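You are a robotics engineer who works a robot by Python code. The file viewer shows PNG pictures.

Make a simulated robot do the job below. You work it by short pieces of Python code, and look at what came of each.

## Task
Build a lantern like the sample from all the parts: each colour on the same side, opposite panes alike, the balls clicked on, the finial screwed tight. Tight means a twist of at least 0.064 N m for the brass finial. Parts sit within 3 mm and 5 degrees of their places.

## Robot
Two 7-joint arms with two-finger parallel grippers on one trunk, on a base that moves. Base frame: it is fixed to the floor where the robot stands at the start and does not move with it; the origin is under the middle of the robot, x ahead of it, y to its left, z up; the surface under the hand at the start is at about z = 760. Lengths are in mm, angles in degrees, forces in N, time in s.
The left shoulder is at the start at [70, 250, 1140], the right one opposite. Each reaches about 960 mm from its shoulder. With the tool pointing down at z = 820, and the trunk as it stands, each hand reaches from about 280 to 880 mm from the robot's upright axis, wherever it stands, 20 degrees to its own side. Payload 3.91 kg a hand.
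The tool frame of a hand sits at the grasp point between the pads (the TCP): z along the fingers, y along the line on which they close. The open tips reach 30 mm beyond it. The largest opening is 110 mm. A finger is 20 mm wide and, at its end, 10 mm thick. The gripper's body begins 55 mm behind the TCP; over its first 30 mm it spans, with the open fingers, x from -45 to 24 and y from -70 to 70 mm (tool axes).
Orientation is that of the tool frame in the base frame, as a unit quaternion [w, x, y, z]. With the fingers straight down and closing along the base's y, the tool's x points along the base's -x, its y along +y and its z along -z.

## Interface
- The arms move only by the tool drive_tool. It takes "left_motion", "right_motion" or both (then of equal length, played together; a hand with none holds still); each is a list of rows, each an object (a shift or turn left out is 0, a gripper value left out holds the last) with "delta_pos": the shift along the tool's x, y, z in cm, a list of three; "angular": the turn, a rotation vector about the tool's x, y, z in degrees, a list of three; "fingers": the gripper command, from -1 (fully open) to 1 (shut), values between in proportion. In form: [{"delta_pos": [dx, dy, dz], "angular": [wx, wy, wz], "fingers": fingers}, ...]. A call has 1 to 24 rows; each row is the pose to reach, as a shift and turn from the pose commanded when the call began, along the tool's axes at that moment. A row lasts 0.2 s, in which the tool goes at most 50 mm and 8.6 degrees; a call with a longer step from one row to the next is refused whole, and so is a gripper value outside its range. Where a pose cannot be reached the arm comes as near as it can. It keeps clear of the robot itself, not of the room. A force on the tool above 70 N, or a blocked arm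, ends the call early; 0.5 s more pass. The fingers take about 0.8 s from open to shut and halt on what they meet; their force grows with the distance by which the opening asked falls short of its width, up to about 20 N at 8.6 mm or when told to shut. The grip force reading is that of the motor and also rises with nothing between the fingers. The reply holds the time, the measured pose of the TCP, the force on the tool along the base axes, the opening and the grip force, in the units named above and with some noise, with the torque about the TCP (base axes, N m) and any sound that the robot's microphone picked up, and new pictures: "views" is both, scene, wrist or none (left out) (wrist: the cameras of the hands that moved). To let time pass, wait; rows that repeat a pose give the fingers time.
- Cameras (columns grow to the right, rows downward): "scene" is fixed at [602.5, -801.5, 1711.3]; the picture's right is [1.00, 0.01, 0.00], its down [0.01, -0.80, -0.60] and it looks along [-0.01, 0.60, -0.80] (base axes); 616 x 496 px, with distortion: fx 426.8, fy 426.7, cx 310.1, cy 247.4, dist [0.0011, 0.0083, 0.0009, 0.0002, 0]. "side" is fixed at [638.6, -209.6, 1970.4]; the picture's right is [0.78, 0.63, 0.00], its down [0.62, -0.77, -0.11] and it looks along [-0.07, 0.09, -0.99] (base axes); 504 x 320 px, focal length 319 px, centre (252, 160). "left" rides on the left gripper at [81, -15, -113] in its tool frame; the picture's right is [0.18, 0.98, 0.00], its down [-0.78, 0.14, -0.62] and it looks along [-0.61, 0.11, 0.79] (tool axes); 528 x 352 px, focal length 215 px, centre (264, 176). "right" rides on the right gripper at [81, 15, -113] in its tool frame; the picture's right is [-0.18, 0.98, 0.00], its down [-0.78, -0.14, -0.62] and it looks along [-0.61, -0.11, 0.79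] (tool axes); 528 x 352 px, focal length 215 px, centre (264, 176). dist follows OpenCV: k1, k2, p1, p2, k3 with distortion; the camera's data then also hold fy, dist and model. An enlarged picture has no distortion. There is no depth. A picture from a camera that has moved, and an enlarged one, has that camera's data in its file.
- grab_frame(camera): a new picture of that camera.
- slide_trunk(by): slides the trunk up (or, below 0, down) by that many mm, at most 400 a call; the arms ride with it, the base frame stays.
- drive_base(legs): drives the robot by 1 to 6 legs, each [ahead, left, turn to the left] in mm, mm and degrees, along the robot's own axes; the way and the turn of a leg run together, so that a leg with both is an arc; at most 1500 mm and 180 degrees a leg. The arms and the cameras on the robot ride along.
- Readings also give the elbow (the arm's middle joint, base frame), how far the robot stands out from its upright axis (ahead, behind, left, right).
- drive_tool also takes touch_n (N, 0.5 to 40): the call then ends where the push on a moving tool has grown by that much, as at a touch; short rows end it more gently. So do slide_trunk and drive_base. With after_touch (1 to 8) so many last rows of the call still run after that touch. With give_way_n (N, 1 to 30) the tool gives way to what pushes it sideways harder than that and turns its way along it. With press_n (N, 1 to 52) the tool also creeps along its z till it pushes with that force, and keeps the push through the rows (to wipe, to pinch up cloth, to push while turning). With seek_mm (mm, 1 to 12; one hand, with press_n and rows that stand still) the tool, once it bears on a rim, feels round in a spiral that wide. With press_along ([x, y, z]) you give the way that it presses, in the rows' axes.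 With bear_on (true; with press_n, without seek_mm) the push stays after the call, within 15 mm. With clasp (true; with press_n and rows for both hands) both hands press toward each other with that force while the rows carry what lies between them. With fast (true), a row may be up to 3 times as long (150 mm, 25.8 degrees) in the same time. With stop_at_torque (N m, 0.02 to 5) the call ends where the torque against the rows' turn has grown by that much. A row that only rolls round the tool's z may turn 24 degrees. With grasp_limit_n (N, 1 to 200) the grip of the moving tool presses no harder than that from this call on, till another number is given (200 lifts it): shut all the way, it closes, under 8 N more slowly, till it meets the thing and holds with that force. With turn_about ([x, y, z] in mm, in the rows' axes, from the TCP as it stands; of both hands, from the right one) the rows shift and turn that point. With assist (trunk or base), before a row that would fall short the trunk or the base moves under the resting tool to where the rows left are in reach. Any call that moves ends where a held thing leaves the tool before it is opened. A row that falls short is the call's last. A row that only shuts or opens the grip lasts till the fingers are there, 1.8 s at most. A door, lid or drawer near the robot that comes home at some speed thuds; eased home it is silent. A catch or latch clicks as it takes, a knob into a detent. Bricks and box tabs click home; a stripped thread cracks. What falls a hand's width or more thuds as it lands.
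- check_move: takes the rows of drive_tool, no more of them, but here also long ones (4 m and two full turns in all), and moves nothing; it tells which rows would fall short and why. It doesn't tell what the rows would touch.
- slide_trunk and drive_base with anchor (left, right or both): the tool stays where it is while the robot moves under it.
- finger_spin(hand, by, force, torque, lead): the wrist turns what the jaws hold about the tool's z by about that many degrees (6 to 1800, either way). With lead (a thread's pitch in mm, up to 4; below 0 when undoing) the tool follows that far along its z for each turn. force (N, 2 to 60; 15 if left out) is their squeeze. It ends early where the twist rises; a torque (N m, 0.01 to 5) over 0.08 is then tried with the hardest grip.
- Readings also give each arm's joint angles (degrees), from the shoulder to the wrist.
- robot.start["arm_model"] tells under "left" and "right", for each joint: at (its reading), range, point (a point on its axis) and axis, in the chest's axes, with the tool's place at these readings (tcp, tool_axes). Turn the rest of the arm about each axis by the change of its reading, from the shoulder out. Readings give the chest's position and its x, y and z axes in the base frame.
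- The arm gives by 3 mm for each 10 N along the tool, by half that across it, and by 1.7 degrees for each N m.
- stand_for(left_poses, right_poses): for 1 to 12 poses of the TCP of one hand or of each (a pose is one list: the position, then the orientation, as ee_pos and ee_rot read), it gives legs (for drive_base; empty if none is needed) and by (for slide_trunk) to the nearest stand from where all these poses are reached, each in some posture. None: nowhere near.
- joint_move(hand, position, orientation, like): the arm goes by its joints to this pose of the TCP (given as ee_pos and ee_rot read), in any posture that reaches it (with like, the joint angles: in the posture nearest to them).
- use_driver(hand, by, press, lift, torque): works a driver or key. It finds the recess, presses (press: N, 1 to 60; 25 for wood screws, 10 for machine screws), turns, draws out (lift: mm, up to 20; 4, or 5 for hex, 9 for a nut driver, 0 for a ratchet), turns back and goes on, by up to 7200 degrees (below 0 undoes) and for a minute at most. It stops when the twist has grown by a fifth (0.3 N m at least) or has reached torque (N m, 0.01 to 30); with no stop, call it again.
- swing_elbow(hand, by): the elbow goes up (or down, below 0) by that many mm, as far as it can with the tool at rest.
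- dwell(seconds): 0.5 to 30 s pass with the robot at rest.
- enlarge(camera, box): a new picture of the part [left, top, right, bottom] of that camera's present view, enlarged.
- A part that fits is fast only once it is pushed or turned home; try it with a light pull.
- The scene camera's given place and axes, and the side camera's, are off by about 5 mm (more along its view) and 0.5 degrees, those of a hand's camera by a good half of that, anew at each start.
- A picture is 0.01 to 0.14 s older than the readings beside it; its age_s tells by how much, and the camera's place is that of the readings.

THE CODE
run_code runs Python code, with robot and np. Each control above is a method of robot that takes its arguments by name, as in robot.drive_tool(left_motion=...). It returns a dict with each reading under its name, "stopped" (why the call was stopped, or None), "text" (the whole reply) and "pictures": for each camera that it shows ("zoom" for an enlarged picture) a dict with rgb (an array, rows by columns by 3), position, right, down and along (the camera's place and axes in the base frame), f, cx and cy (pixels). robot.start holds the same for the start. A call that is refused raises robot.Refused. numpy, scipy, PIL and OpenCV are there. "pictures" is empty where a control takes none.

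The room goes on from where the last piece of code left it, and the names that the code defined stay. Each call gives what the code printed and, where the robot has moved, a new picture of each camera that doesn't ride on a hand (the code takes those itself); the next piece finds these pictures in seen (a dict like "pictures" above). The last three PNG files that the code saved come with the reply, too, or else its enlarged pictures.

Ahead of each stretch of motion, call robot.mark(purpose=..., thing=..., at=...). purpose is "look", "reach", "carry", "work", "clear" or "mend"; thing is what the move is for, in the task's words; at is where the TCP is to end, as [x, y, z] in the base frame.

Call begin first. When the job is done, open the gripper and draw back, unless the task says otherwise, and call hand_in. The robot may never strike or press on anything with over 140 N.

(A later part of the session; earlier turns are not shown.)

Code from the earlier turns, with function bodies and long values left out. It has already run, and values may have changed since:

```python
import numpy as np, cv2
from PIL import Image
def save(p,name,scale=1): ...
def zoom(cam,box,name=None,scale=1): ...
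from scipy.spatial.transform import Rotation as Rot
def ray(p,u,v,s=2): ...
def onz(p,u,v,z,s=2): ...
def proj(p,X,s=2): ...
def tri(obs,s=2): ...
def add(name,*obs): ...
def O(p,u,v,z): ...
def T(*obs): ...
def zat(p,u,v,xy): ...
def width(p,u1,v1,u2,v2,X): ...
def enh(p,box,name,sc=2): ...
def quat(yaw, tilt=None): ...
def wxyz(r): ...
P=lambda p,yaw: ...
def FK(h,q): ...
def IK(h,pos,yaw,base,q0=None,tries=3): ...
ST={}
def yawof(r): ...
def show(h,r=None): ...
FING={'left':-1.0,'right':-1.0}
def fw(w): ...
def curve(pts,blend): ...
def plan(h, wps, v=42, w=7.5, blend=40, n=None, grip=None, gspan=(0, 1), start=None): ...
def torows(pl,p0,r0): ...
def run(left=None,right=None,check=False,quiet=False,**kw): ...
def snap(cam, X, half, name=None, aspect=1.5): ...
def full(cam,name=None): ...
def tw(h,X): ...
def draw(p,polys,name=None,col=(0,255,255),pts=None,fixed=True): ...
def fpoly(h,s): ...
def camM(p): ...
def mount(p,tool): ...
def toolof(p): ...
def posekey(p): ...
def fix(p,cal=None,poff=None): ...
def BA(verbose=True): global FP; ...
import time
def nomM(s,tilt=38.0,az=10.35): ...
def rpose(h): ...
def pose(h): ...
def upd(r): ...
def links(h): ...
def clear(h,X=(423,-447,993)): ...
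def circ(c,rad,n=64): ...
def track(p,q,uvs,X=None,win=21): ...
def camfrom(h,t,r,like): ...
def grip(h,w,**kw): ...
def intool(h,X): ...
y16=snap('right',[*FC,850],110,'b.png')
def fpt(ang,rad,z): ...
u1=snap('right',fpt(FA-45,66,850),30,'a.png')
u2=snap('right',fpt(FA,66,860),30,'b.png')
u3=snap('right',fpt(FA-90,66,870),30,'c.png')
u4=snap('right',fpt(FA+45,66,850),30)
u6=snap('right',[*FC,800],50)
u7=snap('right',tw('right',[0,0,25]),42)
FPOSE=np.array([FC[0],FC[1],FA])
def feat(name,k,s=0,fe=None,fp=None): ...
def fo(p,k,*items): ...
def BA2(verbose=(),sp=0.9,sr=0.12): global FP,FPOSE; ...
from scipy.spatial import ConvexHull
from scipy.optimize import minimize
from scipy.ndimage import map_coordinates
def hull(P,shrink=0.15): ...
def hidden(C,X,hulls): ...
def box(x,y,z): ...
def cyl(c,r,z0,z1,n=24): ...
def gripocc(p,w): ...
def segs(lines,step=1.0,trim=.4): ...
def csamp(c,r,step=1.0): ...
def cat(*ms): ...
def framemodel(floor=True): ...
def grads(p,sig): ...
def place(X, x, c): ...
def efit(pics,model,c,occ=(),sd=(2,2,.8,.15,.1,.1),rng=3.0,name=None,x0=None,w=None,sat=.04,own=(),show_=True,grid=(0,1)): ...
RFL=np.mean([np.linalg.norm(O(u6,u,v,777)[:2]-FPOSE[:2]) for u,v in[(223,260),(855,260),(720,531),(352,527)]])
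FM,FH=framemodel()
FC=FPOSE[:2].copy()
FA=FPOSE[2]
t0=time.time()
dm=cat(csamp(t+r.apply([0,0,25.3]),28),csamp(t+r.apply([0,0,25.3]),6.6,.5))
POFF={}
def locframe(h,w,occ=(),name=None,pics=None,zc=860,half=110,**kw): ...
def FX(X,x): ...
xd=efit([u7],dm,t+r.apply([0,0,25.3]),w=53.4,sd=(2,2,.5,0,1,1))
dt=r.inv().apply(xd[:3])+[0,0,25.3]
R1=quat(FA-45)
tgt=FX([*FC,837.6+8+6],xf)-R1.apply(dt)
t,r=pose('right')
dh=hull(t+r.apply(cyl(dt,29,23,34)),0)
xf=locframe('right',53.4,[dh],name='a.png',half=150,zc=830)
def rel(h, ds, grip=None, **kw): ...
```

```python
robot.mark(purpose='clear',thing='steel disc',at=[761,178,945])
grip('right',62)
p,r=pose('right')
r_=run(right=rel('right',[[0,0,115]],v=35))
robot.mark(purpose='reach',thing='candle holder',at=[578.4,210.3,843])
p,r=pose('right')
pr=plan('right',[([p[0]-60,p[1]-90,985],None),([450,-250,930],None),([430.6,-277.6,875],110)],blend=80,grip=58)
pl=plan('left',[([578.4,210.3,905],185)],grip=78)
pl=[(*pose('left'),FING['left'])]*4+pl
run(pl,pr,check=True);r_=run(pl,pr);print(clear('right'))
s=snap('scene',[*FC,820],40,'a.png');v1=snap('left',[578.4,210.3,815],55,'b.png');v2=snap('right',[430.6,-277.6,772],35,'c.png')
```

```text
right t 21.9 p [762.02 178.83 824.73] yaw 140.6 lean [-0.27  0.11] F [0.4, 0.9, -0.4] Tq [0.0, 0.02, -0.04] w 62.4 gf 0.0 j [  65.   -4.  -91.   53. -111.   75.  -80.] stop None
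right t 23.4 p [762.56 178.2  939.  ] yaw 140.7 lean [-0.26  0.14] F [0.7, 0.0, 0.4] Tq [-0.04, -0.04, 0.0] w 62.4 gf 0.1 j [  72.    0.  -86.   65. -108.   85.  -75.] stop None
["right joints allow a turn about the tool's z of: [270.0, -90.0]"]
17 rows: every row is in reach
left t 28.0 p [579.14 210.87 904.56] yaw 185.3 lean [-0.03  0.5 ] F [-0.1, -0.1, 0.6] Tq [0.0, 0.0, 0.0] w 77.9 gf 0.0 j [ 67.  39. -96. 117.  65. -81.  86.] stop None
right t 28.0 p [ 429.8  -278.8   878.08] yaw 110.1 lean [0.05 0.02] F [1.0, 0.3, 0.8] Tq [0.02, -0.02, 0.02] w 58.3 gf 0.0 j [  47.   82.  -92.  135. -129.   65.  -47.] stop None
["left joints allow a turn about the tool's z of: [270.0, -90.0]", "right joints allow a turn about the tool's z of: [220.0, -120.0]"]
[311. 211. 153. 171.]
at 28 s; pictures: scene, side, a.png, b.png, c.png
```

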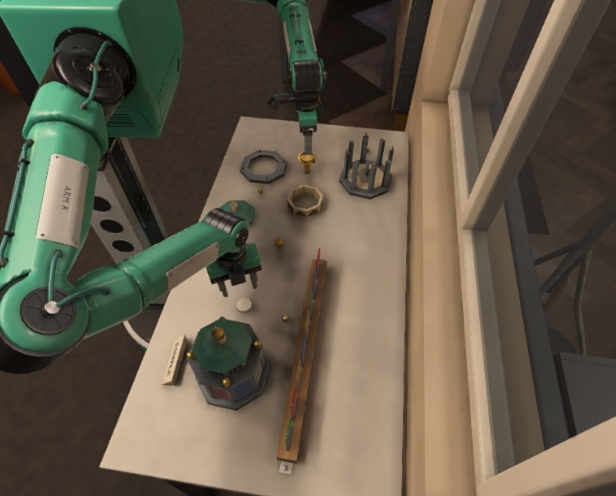

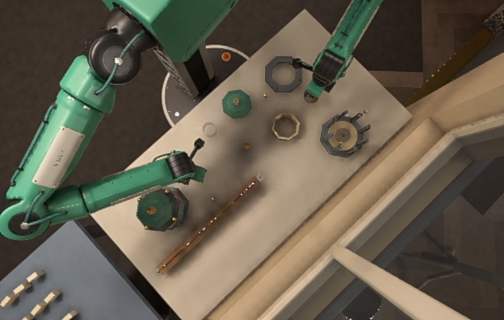

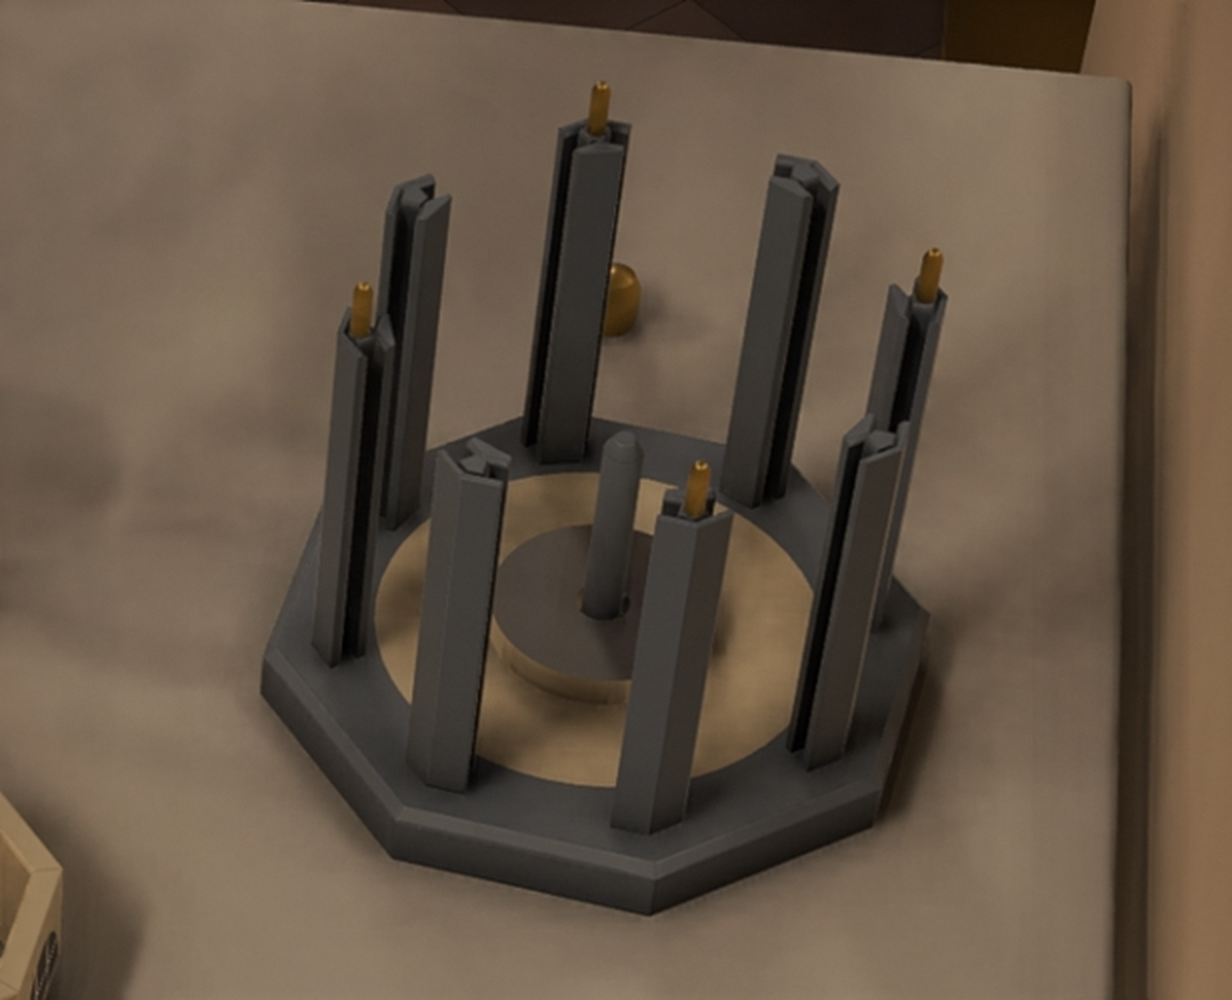

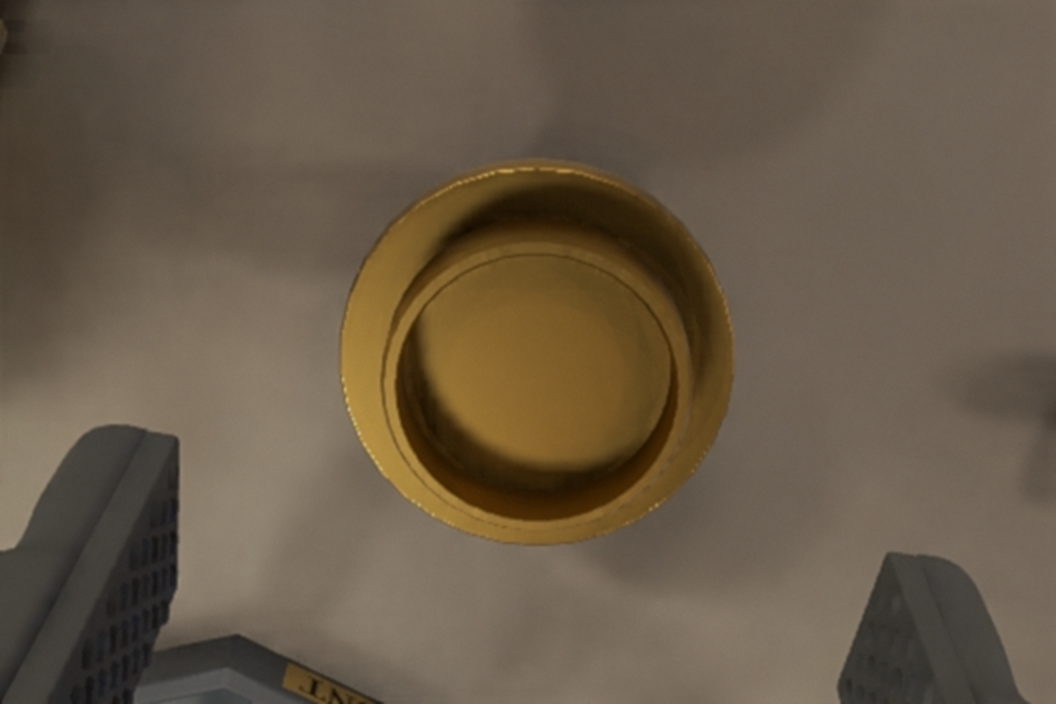

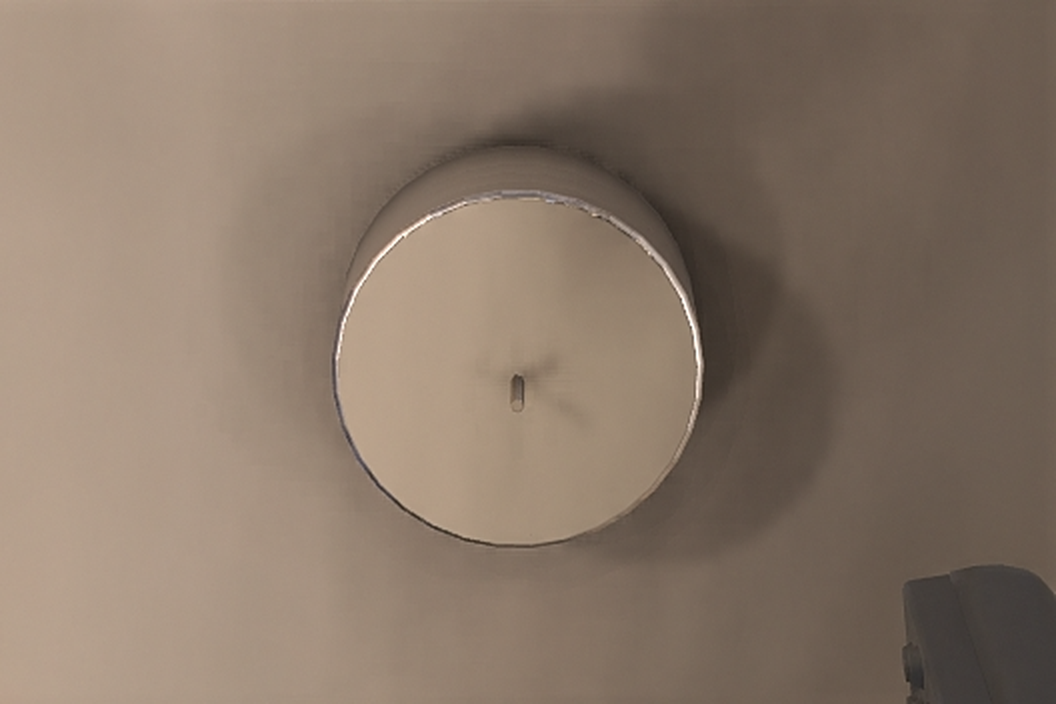

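```python
EST={};PRED={}
def mpose(h):
    p=robot.grab_frame(camera=h)['pictures'][h];p['cam']=h;t,r=toolof(p);a,b=rpose(h)
    return (t+a)/2,r*Rot.from_rotvec((r.inv()*b).as_rotvec()/2)
def fuse(h,pred=None,q=.3):
    t,r=mpose(h)
    if pred is None: EST[h]=[t,r,.6**2];return
    v=EST[h][2]+q*q;K=v/(v+.6**2)
    if np.linalg.norm(t-pred[0])>4: print('  !pose jump',h,t-pred[0]);K=1;v=.36/1e-9
    EST[h]=[pred[0]+K*(t-pred[0]),pred[1]*Rot.from_rotvec(K*(pred[1].inv()*r).as_rotvec()),min(.36,(1-K)*v) if K<1 else .36]
def pose(h): return EST[h][0].copy(),EST[h][1]
fuse('left');fuse('right')
def run(left=None,right=None,check=False,quiet=False,**kw):
    pls={h:list(p) for h,p in(('left',left),('right',right)) if p}
    N=max(len(p) for p in pls.values())
    for p in pls.values(): p+= [p[-1]]*(N-len(p))
    if check:
        idx=np.unique(np.linspace(0,N-1,min(N,24)).round().astype(int))
        r=robot.check_move(**{h+'_motion':torows([p[i] for i in idx],*pose(h)) for h,p in pls.items()});print(N,'rows:',r['text']);return r
    ref={h:pose(h) for h in pls};st={h:pose(h)[0] for h in pls};i=0
    while i<N:
        j=min(N,i+24)
        r=upd(robot.drive_tool(**{h+'_motion':torows(p[i:j],*ref[h]) for h,p in pls.items()},**kw))
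        for h,p in pls.items(): ref[h]=(p[j-1][0],p[j-1][1]);FING[h]=p[j-1][2]
        i=j
        if r['stopped']: break
    for h in pls:
        if r['stopped'] or any(k in kw for k in('press_n','give_way_n')): fuse(h)
        else: fuse(h,ref[h],.1+.3*min(1,np.linalg.norm(ref[h][0]-st[h])/300))
    if not quiet:
        for h in pls: show(h)
        ex=[l for l in r['text'].split('\n') if not any(l.startswith(k) for k in('t:','left_','right_','trunk','robot x','stands','chest','left joints','right joints'))]
        if ex: print(ex)
    return r
def grip(h,w,**kw):
    f=fw(w);r=upd(robot.drive_tool(**{h+'_motion':[{'fingers':f}]},**kw));FING[h]=f;fuse(h,pose(h),.1);show(h)
    ex=[l for l in r['text'].split('\n') if not any(l.startswith(k) for k in('t:','left_','right_','trunk','robot x','stands','chest','left joints','right joints'))]
    if ex: print(ex)
    return r
def est(p):
    h=p['cam']
    if h in('left','right'): p.update(camfrom(h,*pose(h),p));p['tool']=pose(h)
    return p
_SZ={'left':(352,528),'right':(352,528),'scene':(496,616),'side':(320,504)}
def snap(cam,X,half,name=None):
    p=dict(robot.start['pictures'][cam]);p['cam']=cam;p.pop('_M',None);est(p);H,W=_SZ[cam];u,v=proj(fix(p),np.array(X,float),1)[0]
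    hw=half*W/H;u=np.clip(u,hw,W-hw);v=np.clip(v,half,H-half)
    z=zoom(cam,[u-hw,v-half,u+hw,v+half],name,2);z['cam']=cam;return est(z)
def full(cam,name=None):
    p=robot.grab_frame(camera=cam)['pictures'][cam];p['cam']=cam
    if name: save(p,name,2)
    return est(p)
est(v1);est(v2)
def cfit(p,uvs,z):
    X=np.array([O(p,u,v,z) for u,v in uvs])[:,:2];A=np.c_[2*X,np.ones(len(X))];s=np.linalg.lstsq(A,(X**2).sum(1),rcond=None)[0];rr=np.sqrt(s[2]+s[:2]@s[:2])
    return s[:2],round(rr,2),np.round(np.linalg.norm(X-s[:2],axis=1)-rr,2)
print('cup out',cfit(v1,[(535,241),(381,385),(692,385),(535,529)],827))
print('cup in',cfit(v1,[(535,254),(396,385),(678,385),(535,520)],827))
for z in(818,819,820): print('flange',z,cfit(v1,[(535,169),(341,360),(734,360),(535,545)],z))
print('tea',cfit(v2,[(518,189),(333,370),(703,370),(518,547)],776.5),O(v2,517,378,776))
show('left');show('right')
```

```text
cup out (array([578.71, 211.5 ]), np.float64(21.81), array([-0.25,  0.24,  0.23, -0.22]))
cup in (array([578.79, 211.59]), np.float64(19.98), array([-0.03,  0.03,  0.03, -0.03]))
flange 818 (array([579.33, 211.79]), np.float64(28.87), array([-0.01,  0.01,  0.01, -0.01]))
flange 819 (array([578.92, 211.69]), np.float64(28.72), array([-0.01,  0.01,  0.01, -0.01]))
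flange 820 (array([578.51, 211.58]), np.float64(28.57), array([-0.01,  0.01,  0.01, -0.01]))
tea (array([ 429.95, -277.47]), np.float64(18.78), array([ 0.03, -0.03, -0.03,  0.03])) [ 429.89 -277.74  776.  ]
left t 28.0 p [578.82 210.68 904.18] yaw 185.2 lean [0.04 0.42] F [-0.1, -0.1, 0.6] Tq [0.0, 0.0, 0.0] w 77.9 gf 0.0 j [ 67.  39. -96. 117.  65. -81.  86.] stop None
right t 28.0 p [ 430.15 -278.35  876.99] yaw 110.1 lean [0.03 0.01] F [1.0, 0.3, 0.8] Tq [0.02, -0.02, 0.02] w 58.3 gf 0.0 j [  47.   82.  -92.  135. -129.   65.  -47.] stop None
at 28 s; pictures: none, as the robot has not moved
```

```python
robot.mark(purpose='reach',thing='candle holder',at=[578.8,211.6,843])
run(left=plan('left',[([578.8,211.6,843],185.8)],v=25,grip=68))
v3=snap('left',[578.8,211.6,815],55,'a.png')
grip('left',0)
v4=snap('left',[578.8,211.6,815],55)
hm=lambda c:cat(csamp([c[0],c[1],c[2]+8],22),csamp([c[0],c[1],c[2]+8],20),csamp(c,28.9))
c=np.array([578.8,211.6,819]);x=efit([v4],hm(c),c,w=ST['left_grip_width'],sd=(2,2,1,0,1.5,1.5),name='b.png');ht=intool('left',c+x[:3]);print(ht)
```

```text
left t 29.5 p [578.28 211.22 843.45] yaw 185.7 lean [-0.1  -0.19] F [0.5, 0.9, 0.4] Tq [-0.02, -0.04, 0.01] w 68.4 gf 0.0 j [ 63.  38. -98. 112.  60. -76.  85.] stop None
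left t 30.4 p [578.48 211.29 843.69] yaw 185.7 lean [-0.09 -0.22] F [0.1, 0.1, 1.7] Tq [-0.03, 0.02, 0.01] w 56.0 gf 20.4 j [ 63.  38. -98. 112.  60. -76.  85.] stop None
efit [ 0.45 -0.27 -0.42  0.    0.42  0.32] score 0.763 n [411]
[-0.82  0.06 25.11]
at 30 s; pictures: scene, side, a.png, b.png
```

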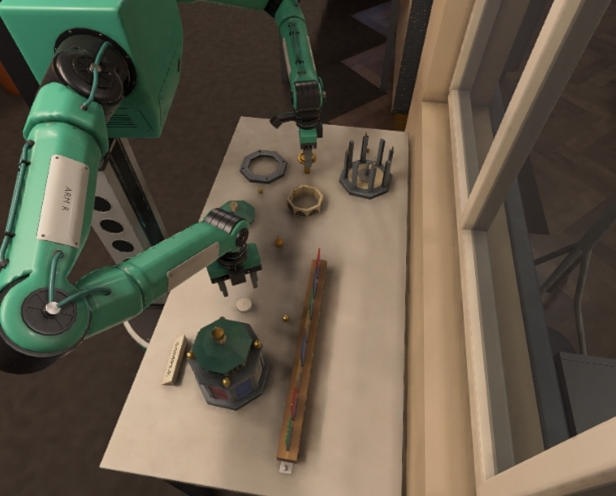

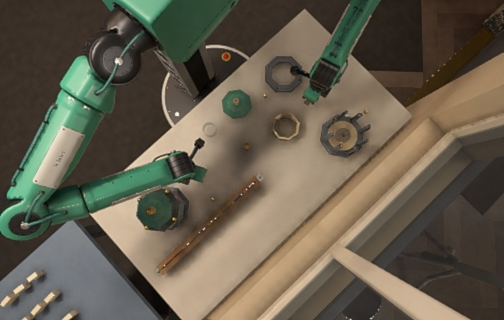

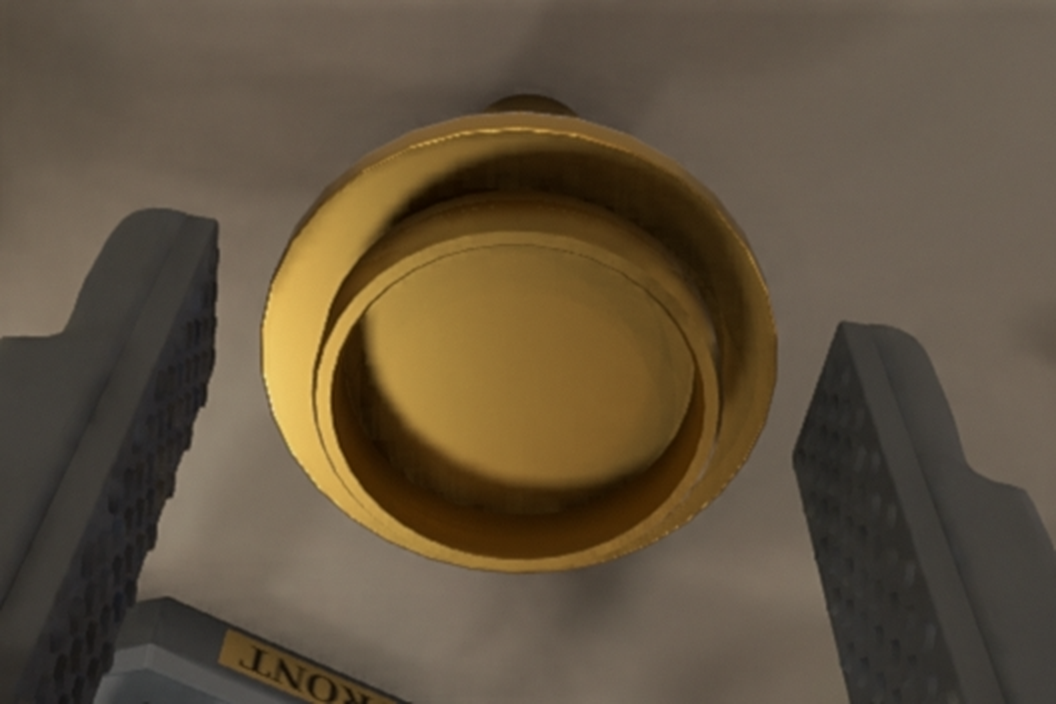

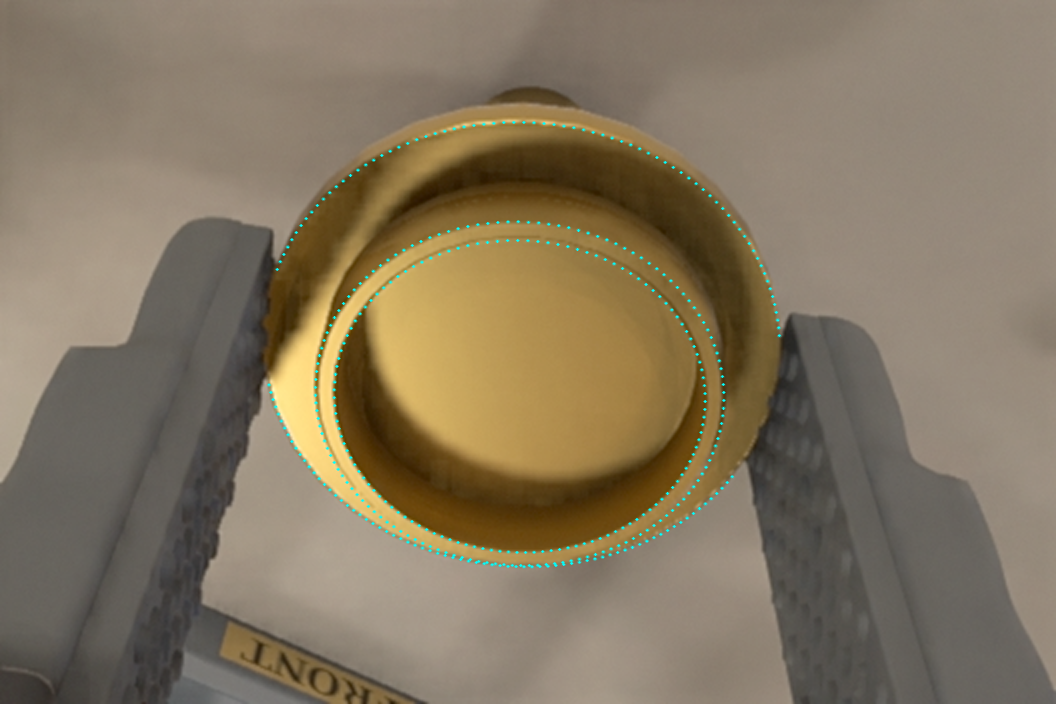

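```python
robot.mark(purpose='carry',thing='candle holder',at=[762,177,868])
p,r=pose('left');ft=np.array([ht[0],ht[1],82.7]);tg=np.array([*FC,846])-quat(185.8).apply(ft)
pl=plan('left',[([p[0],p[1],997],185.8),([tg[0],tg[1],997],185.8),(tg,185.8)],blend=[70,40],v=38)
run(left=pl,check=True);run(left=pl)
t,r=pose('left');hh=[hull(t+r.apply(cyl(ht,30,16,29)),0),hull(t+r.apply(cyl(ht,11,25,84)),0)]
xf=locframe('left',56,hh,name='a.png')
v5=snap('left',t+r.apply([0,0,45]),55);c=t+r.apply(ht)
x=efit([v5],cat(hm(c),csamp(c-[0,0,57.6],10,.3)),c,w=56,sd=(2,2,.5,0,1.5,1.5),name='b.png',own=[hull(cyl(c,28.5,c[2]-3,c[2]-.3),0),hull(cyl(c,9.7,c[2]-57.5,c[2]-1),0)])
foot=place(np.array([c-[0,0,57.6]]),x,c)[0];print('foot - pin',foot-FX([*FC,837.6],xf))
s=snap('scene',[*FC,860],40);draw(s,[circ(foot-xf[:3],10),circ([*FC,837.6],2.5)],'c.png');
```

```text
12 rows: every row is in reach
left t 33.3 p [761.65 176.19 928.87] yaw 185.8 lean [-0.   -0.02] F [-0.5, -0.1, -1.3] Tq [-0.01, 0.0, 0.02] w 56.0 gf 20.3 j [ 74.  25. -91.  84.  76. -81.  66.] stop None
efit [-0.05  1.02 -0.52  0.08 -0.    0.03] score 0.730 n [1685]
efit [-0.23 -0.11  0.26  0.    0.27  0.79] score 0.767 n [474]
foot - pin [-1.08 -1.43  9.35]
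at 33 s; pictures: scene, side, a.png, b.png, c.png
```

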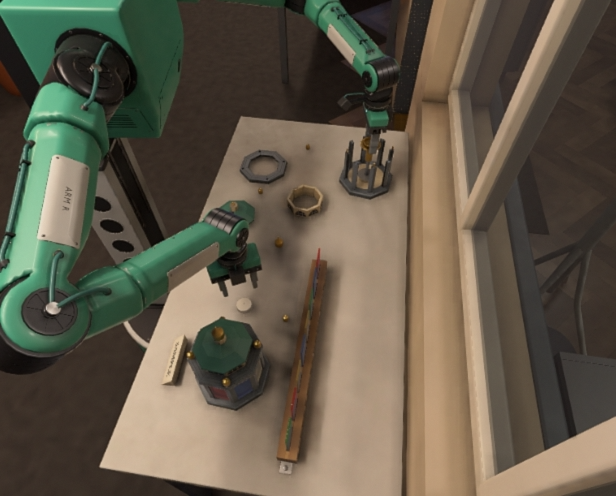

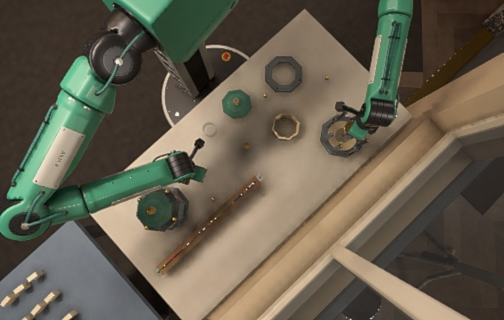

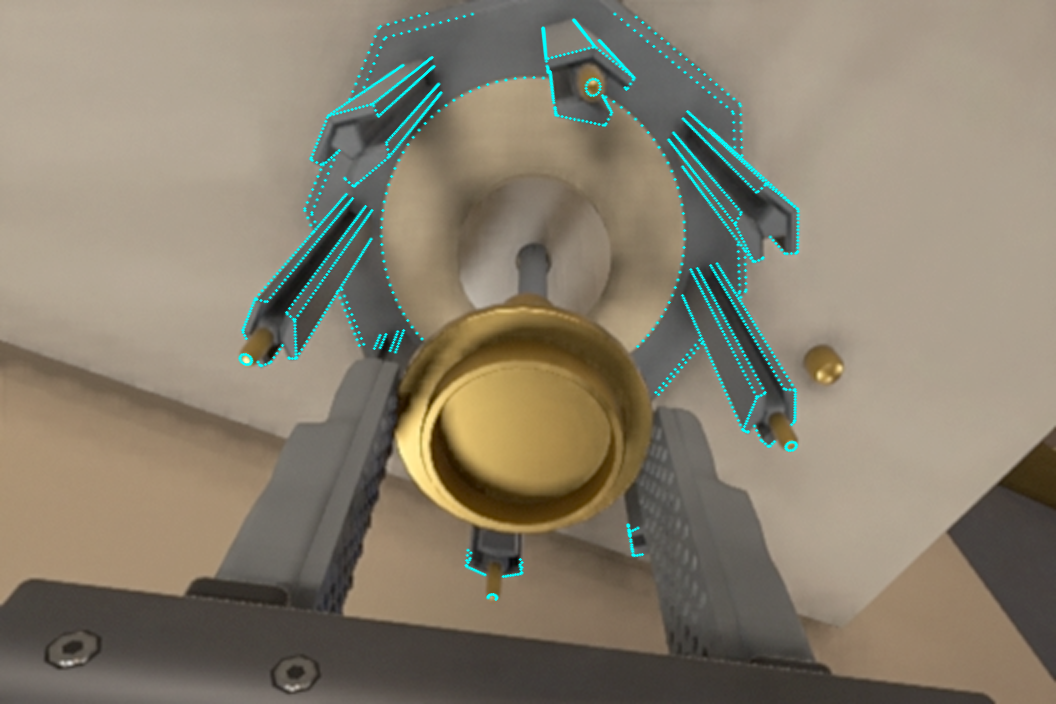

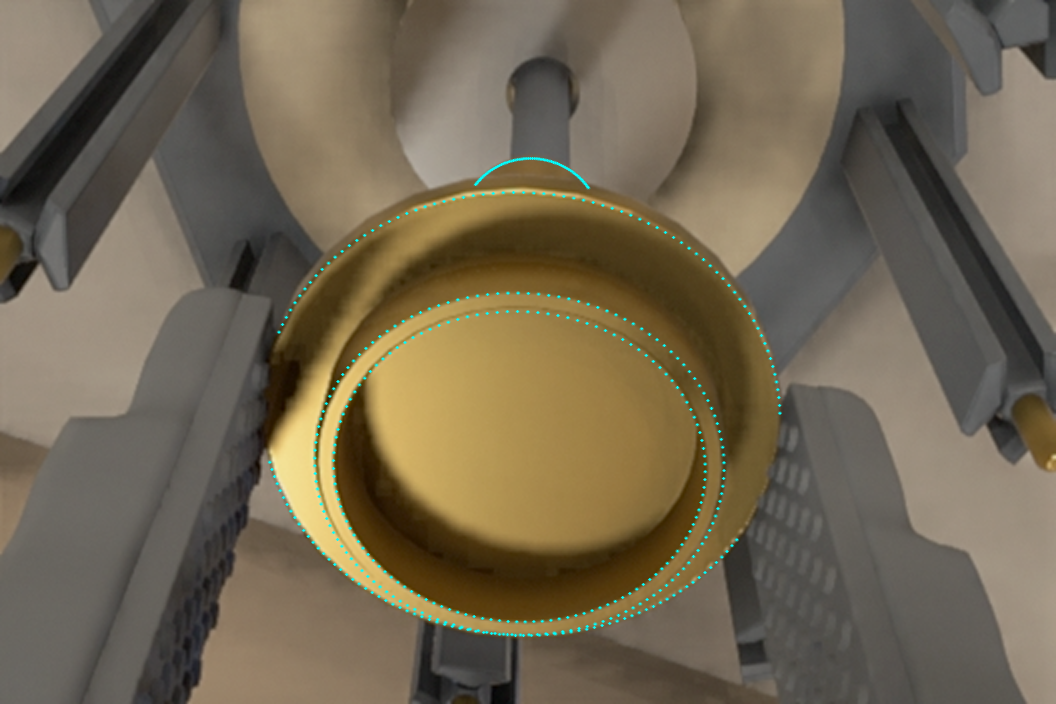

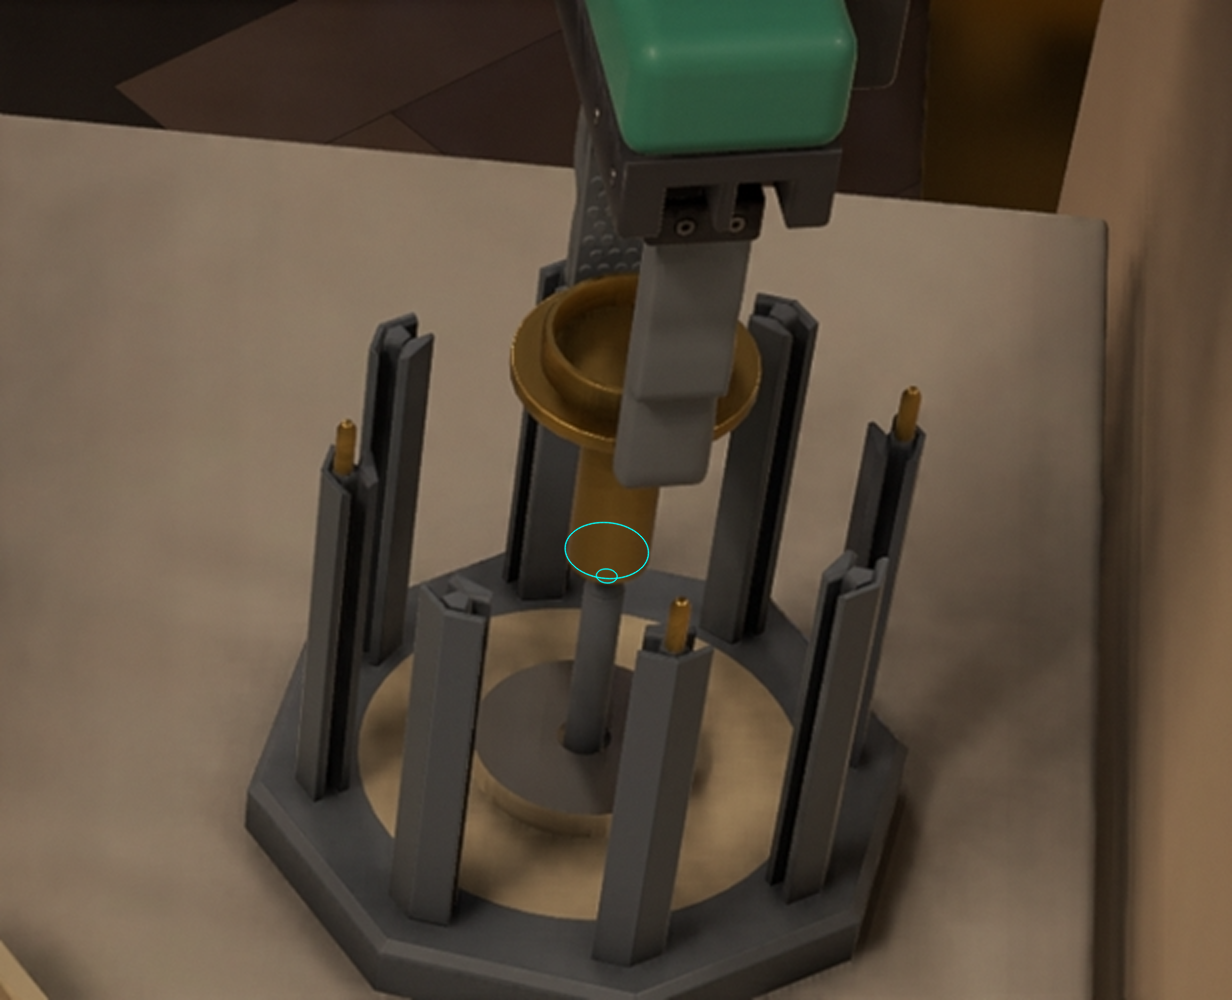

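```python
p0=pose('left')[0]
r_=run(left=rel('left',[[.3,1.4,-4],[.3,1.4,-66]],v=5,blend=2),touch_n=4)
print(pose('left')[0]-p0)
s=snap('scene',[*FC,850],40,'b.png');full('left','a.png');
```

```text
left t 36.9 p [762.31 177.71 867.57] yaw 185.7 lean [ 0.02 -0.06] F [0.1, 0.3, 0.3] Tq [0.03, -0.04, 0.01] w 56.0 gf 20.2 j [ 69.  24. -92.  80.  73. -76.  64.] stop stopped in row 16 (left hand): the force on the tool changed by as much as was asked; the commanded pose now lies on the row's line, as far along as the tool got
["stopped in row 16 (left hand): the force on the tool changed by as much as was asked; the commanded pose now lies on the row's line, as far along as the tool got"]
[  0.66   1.53 -61.3 ]
at 37 s; pictures: scene, side, b.png, a.png
```

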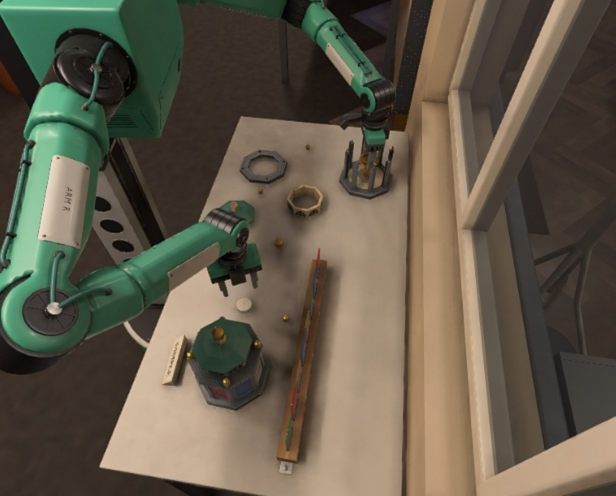

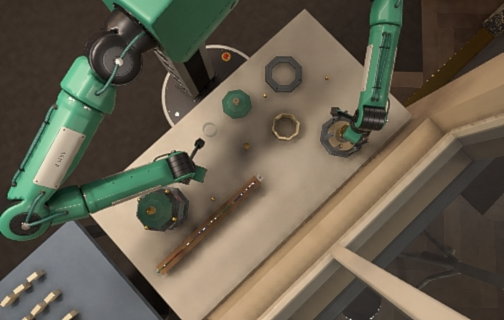

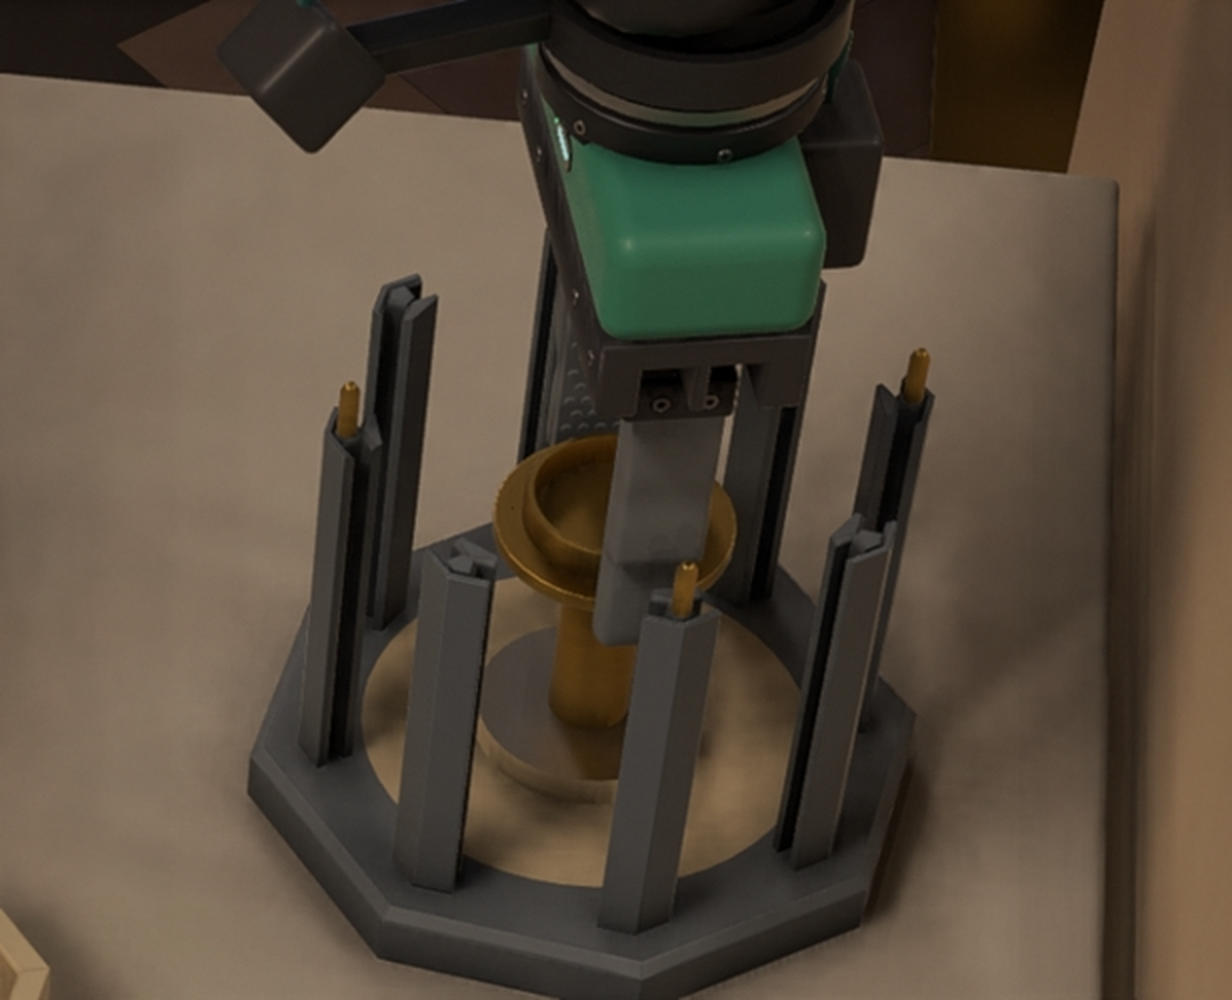

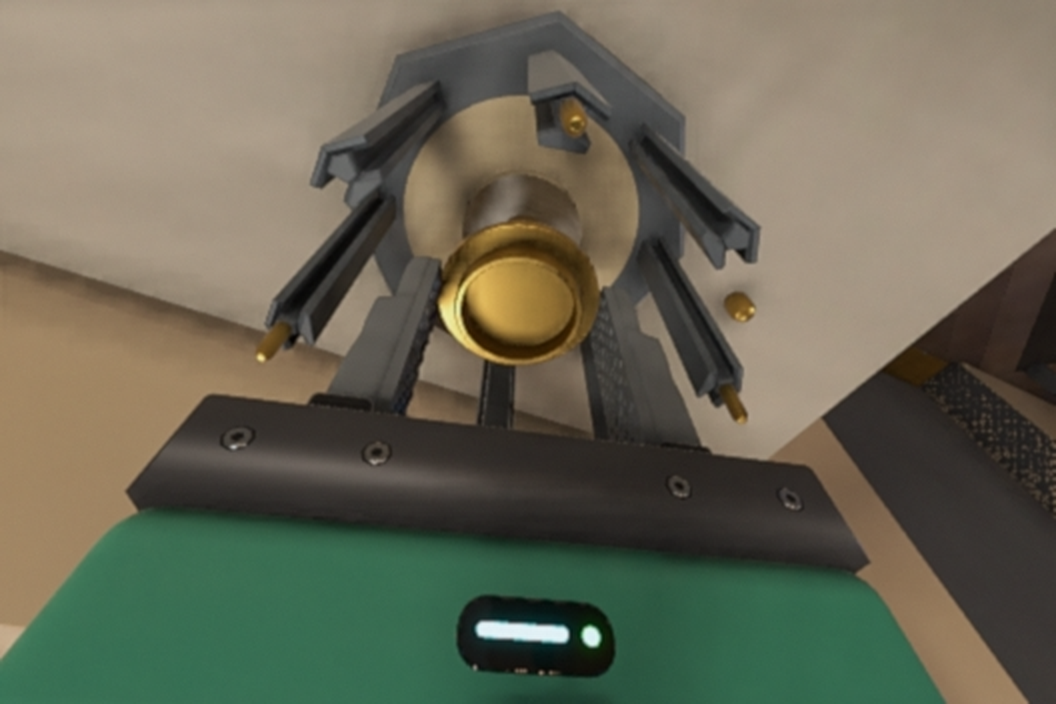

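```python
robot.mark(purpose='clear',thing='candle holder',at=[440,215,950])
grip('left',66)
p,r=pose('left')
pl=plan('left',[([p[0],p[1],975],'h'),([440,215,950],200)],blend=45,grip=75,gspan=(.4,1))
run(left=pl)
robot.mark(purpose='reach',thing='tea light',at=[430,-277.5,798.5])
run(right=plan('right',[([429.95,-277.5,798.5],110)],v=25,grip=50));print(clear('right'))
grip('right',0)
v6=snap('right',tw('right',[0,0,25]),40)
c=tw('right',[0,0,22.5]);tm=lambda c:cat(csamp(c,18.9),csamp(c-[0,0,15],18.9))
x=efit([v6],tm(c),c,w=ST['right_grip_width'],sd=(2,2,1,0,1,1),name='a.png',own=[hull(cyl(c,18.7,c[2]-15,c[2]-.2,48),0)]);tt=intool('right',c+x[:3]);print(tt)
v7=full('left','b.png')
```

```text
left t 37.5 p [762.25 177.77 867.62] yaw 185.7 lean [ 0.01 -0.02] F [-0.1, 0.5, 0.2] Tq [-0.01, 0.06, 0.02] w 66.5 gf 0.0 j [ 69.  24. -92.  80.  72. -76.  64.] stop None
left t 40.3 p [439.97 214.55 950.3 ] yaw 200.0 lean [0.08 0.02] F [-1.3, 0.7, 0.6] Tq [-0.01, -0.01, 0.03] w 75.3 gf 0.1 j [ 64.  42. -96. 141.  59. -90. 120.] stop None
right t 42.1 p [ 429.77 -276.54  797.97] yaw 110.0 lean [0.01 0.05] F [-0.3, -1.1, 0.7] Tq [0.01, 0.04, 0.0] w 49.6 gf 0.1 j [  40.   75.  -94.  126. -136.   59.  -45.] stop None
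[265. 156. 105. 171.]
right t 43.7 p [ 429.32 -276.82  797.91] yaw 110.0 lean [-0.02 -0.03] F [-0.6, 0.0, -0.8] Tq [-0.03, 0.01, -0.01] w 36.4 gf 19.9 j [  40.   75.  -94.  126. -136.   59.  -45.] stop None
efit [ 0.59 -2.56 -0.87  0.    0.66  0.08] score 0.753 n [142]
[-2.6  -0.32 23.38]
at 44 s; pictures: scene, side, a.png, b.png
```

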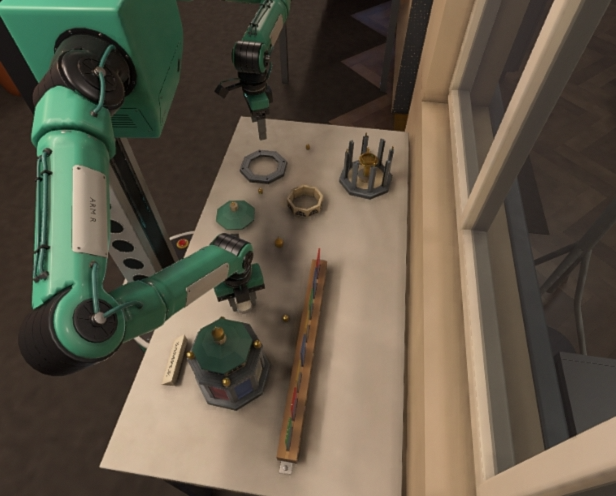

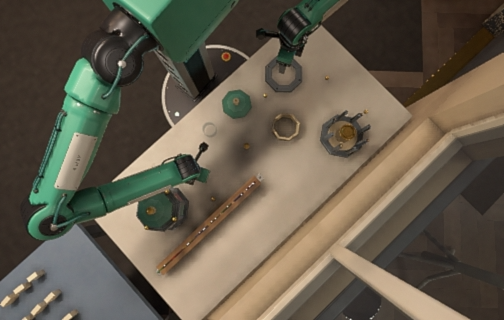

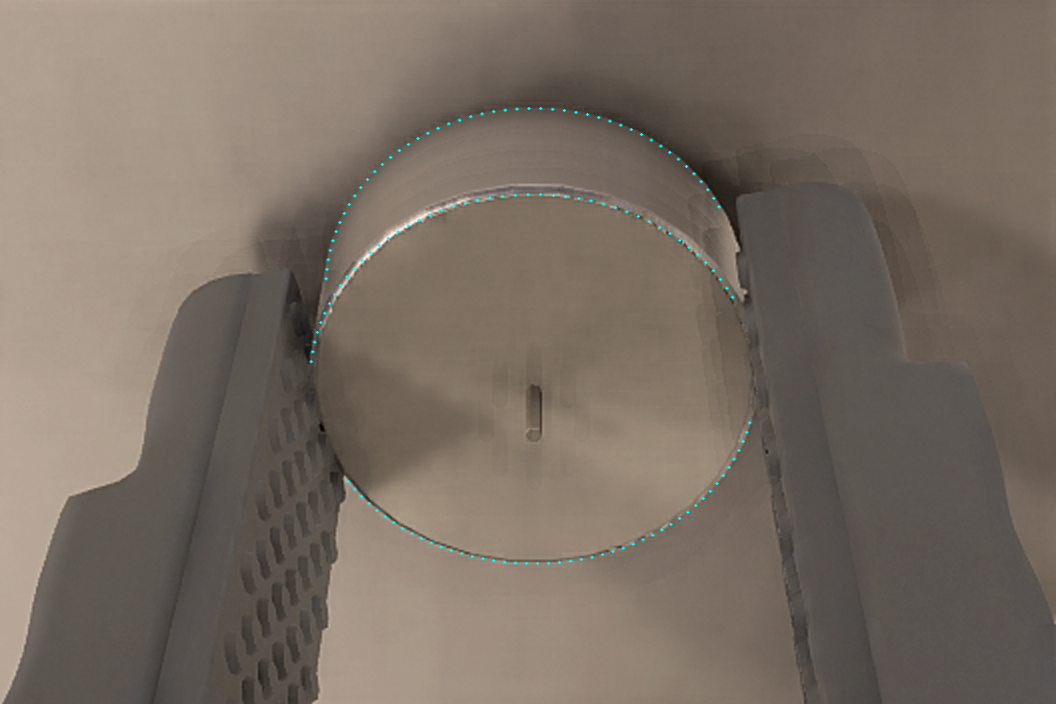

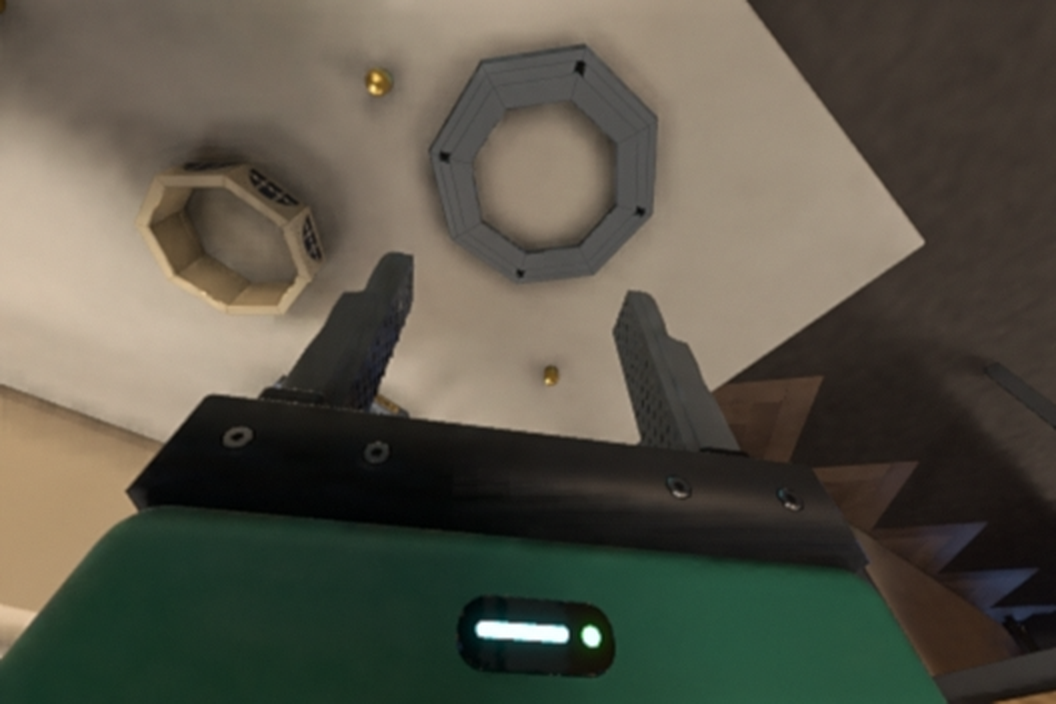

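```python
v8=snap('left',[440,228,775],70);v9=snap('left',[577,66,790],50);v10=snap('left',[440,115,770],25);v11=snap('left',[580,322,770],25)
for dz in(21,22,23,24):
    c,rr,e=cfit(v6,[(535,184),(312,372),(535,564),(758,372)],pose('right')[0][2]-dz);print(dz,intool('right',[*c,pose('right')[0][2]-dz]),rr,e)
c,rr,e=cfit(v6,[(535,184),(312,372),(535,564),(758,372)],pose('right')[0][2]-22);tt=intool('right',[*c,pose('right')[0][2]-22])
robot.mark(purpose='carry',thing='tea light',at=[762,177,882])
p,r=pose('right');R1=quat(140.8);tg=np.array([*FC,850.8+9+15])-R1.apply(tt)
pr=plan('right',[([p[0],p[1]+5,930],'h'),([tg[0],tg[1],955],R1),(tg,R1)],blend=[80,40])
run(right=pr,check=True);run(right=pr)
t,r=pose('right');th=[hull(t+r.apply(cyl(tt,20,21,38)),0)];HH=[hull(cyl(FC,29.5,839,851),0),hull(cyl(FC,10.5,777,840),0),hull(cyl(FC,28.5,777,785),0)]
xf=locframe('right',36.4,th+HH,name='a.png',half=130,zc=850)
v12=snap('right',[*FC,855],48);c=np.array([*FC,842.8])
xh=efit([v12],hm(c),c,w=36.4,occ=th,x0=np.r_[xf[:3],0,0,0],sd=(1,1,.3,0,.5,.5),name='b.png',own=[hull(cyl(c,21.8,c[2],c[2]+7.8,48),0)])
print('tea - cup',t+r.apply(tt)-[0,0,15]-place(np.array([c+[0,0,8]]),xh,c)[0])
s=snap('scene',[*FC,860],30,'c.png')
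```

```text
21 [-0.63  0.21 21.  ] 18.72 [ 0.18 -0.17  0.16 -0.17]
22 [-1.28  0.09 22.  ] 18.86 [ 0.19 -0.17  0.16 -0.17]
23 [-1.94 -0.03 23.  ] 19.01 [ 0.19 -0.17  0.16 -0.17]
24 [-2.6  -0.16 24.  ] 19.15 [ 0.19 -0.18  0.16 -0.18]
19 rows: every row is in reach
right t 48.6 p [762.05 177.12 896.96] yaw 140.8 lean [0.05 0.03] F [0.5, -0.9, 0.3] Tq [-0.02, 0.01, -0.02] w 36.4 gf 19.9 j [  69.   -1.  -87.   62. -111.   83.  -77.] stop None
efit [-0.44  0.69 -0.24 -0.08  0.01  0.05] score 0.749 n [1875]
efit [-0.05  0.19 -0.53  0.   -0.29 -0.77] score 0.747 n [215]
tea - cup [ 0.71 -0.73  9.69]
at 49 s; pictures: scene, side, a.png, b.png, c.png
```

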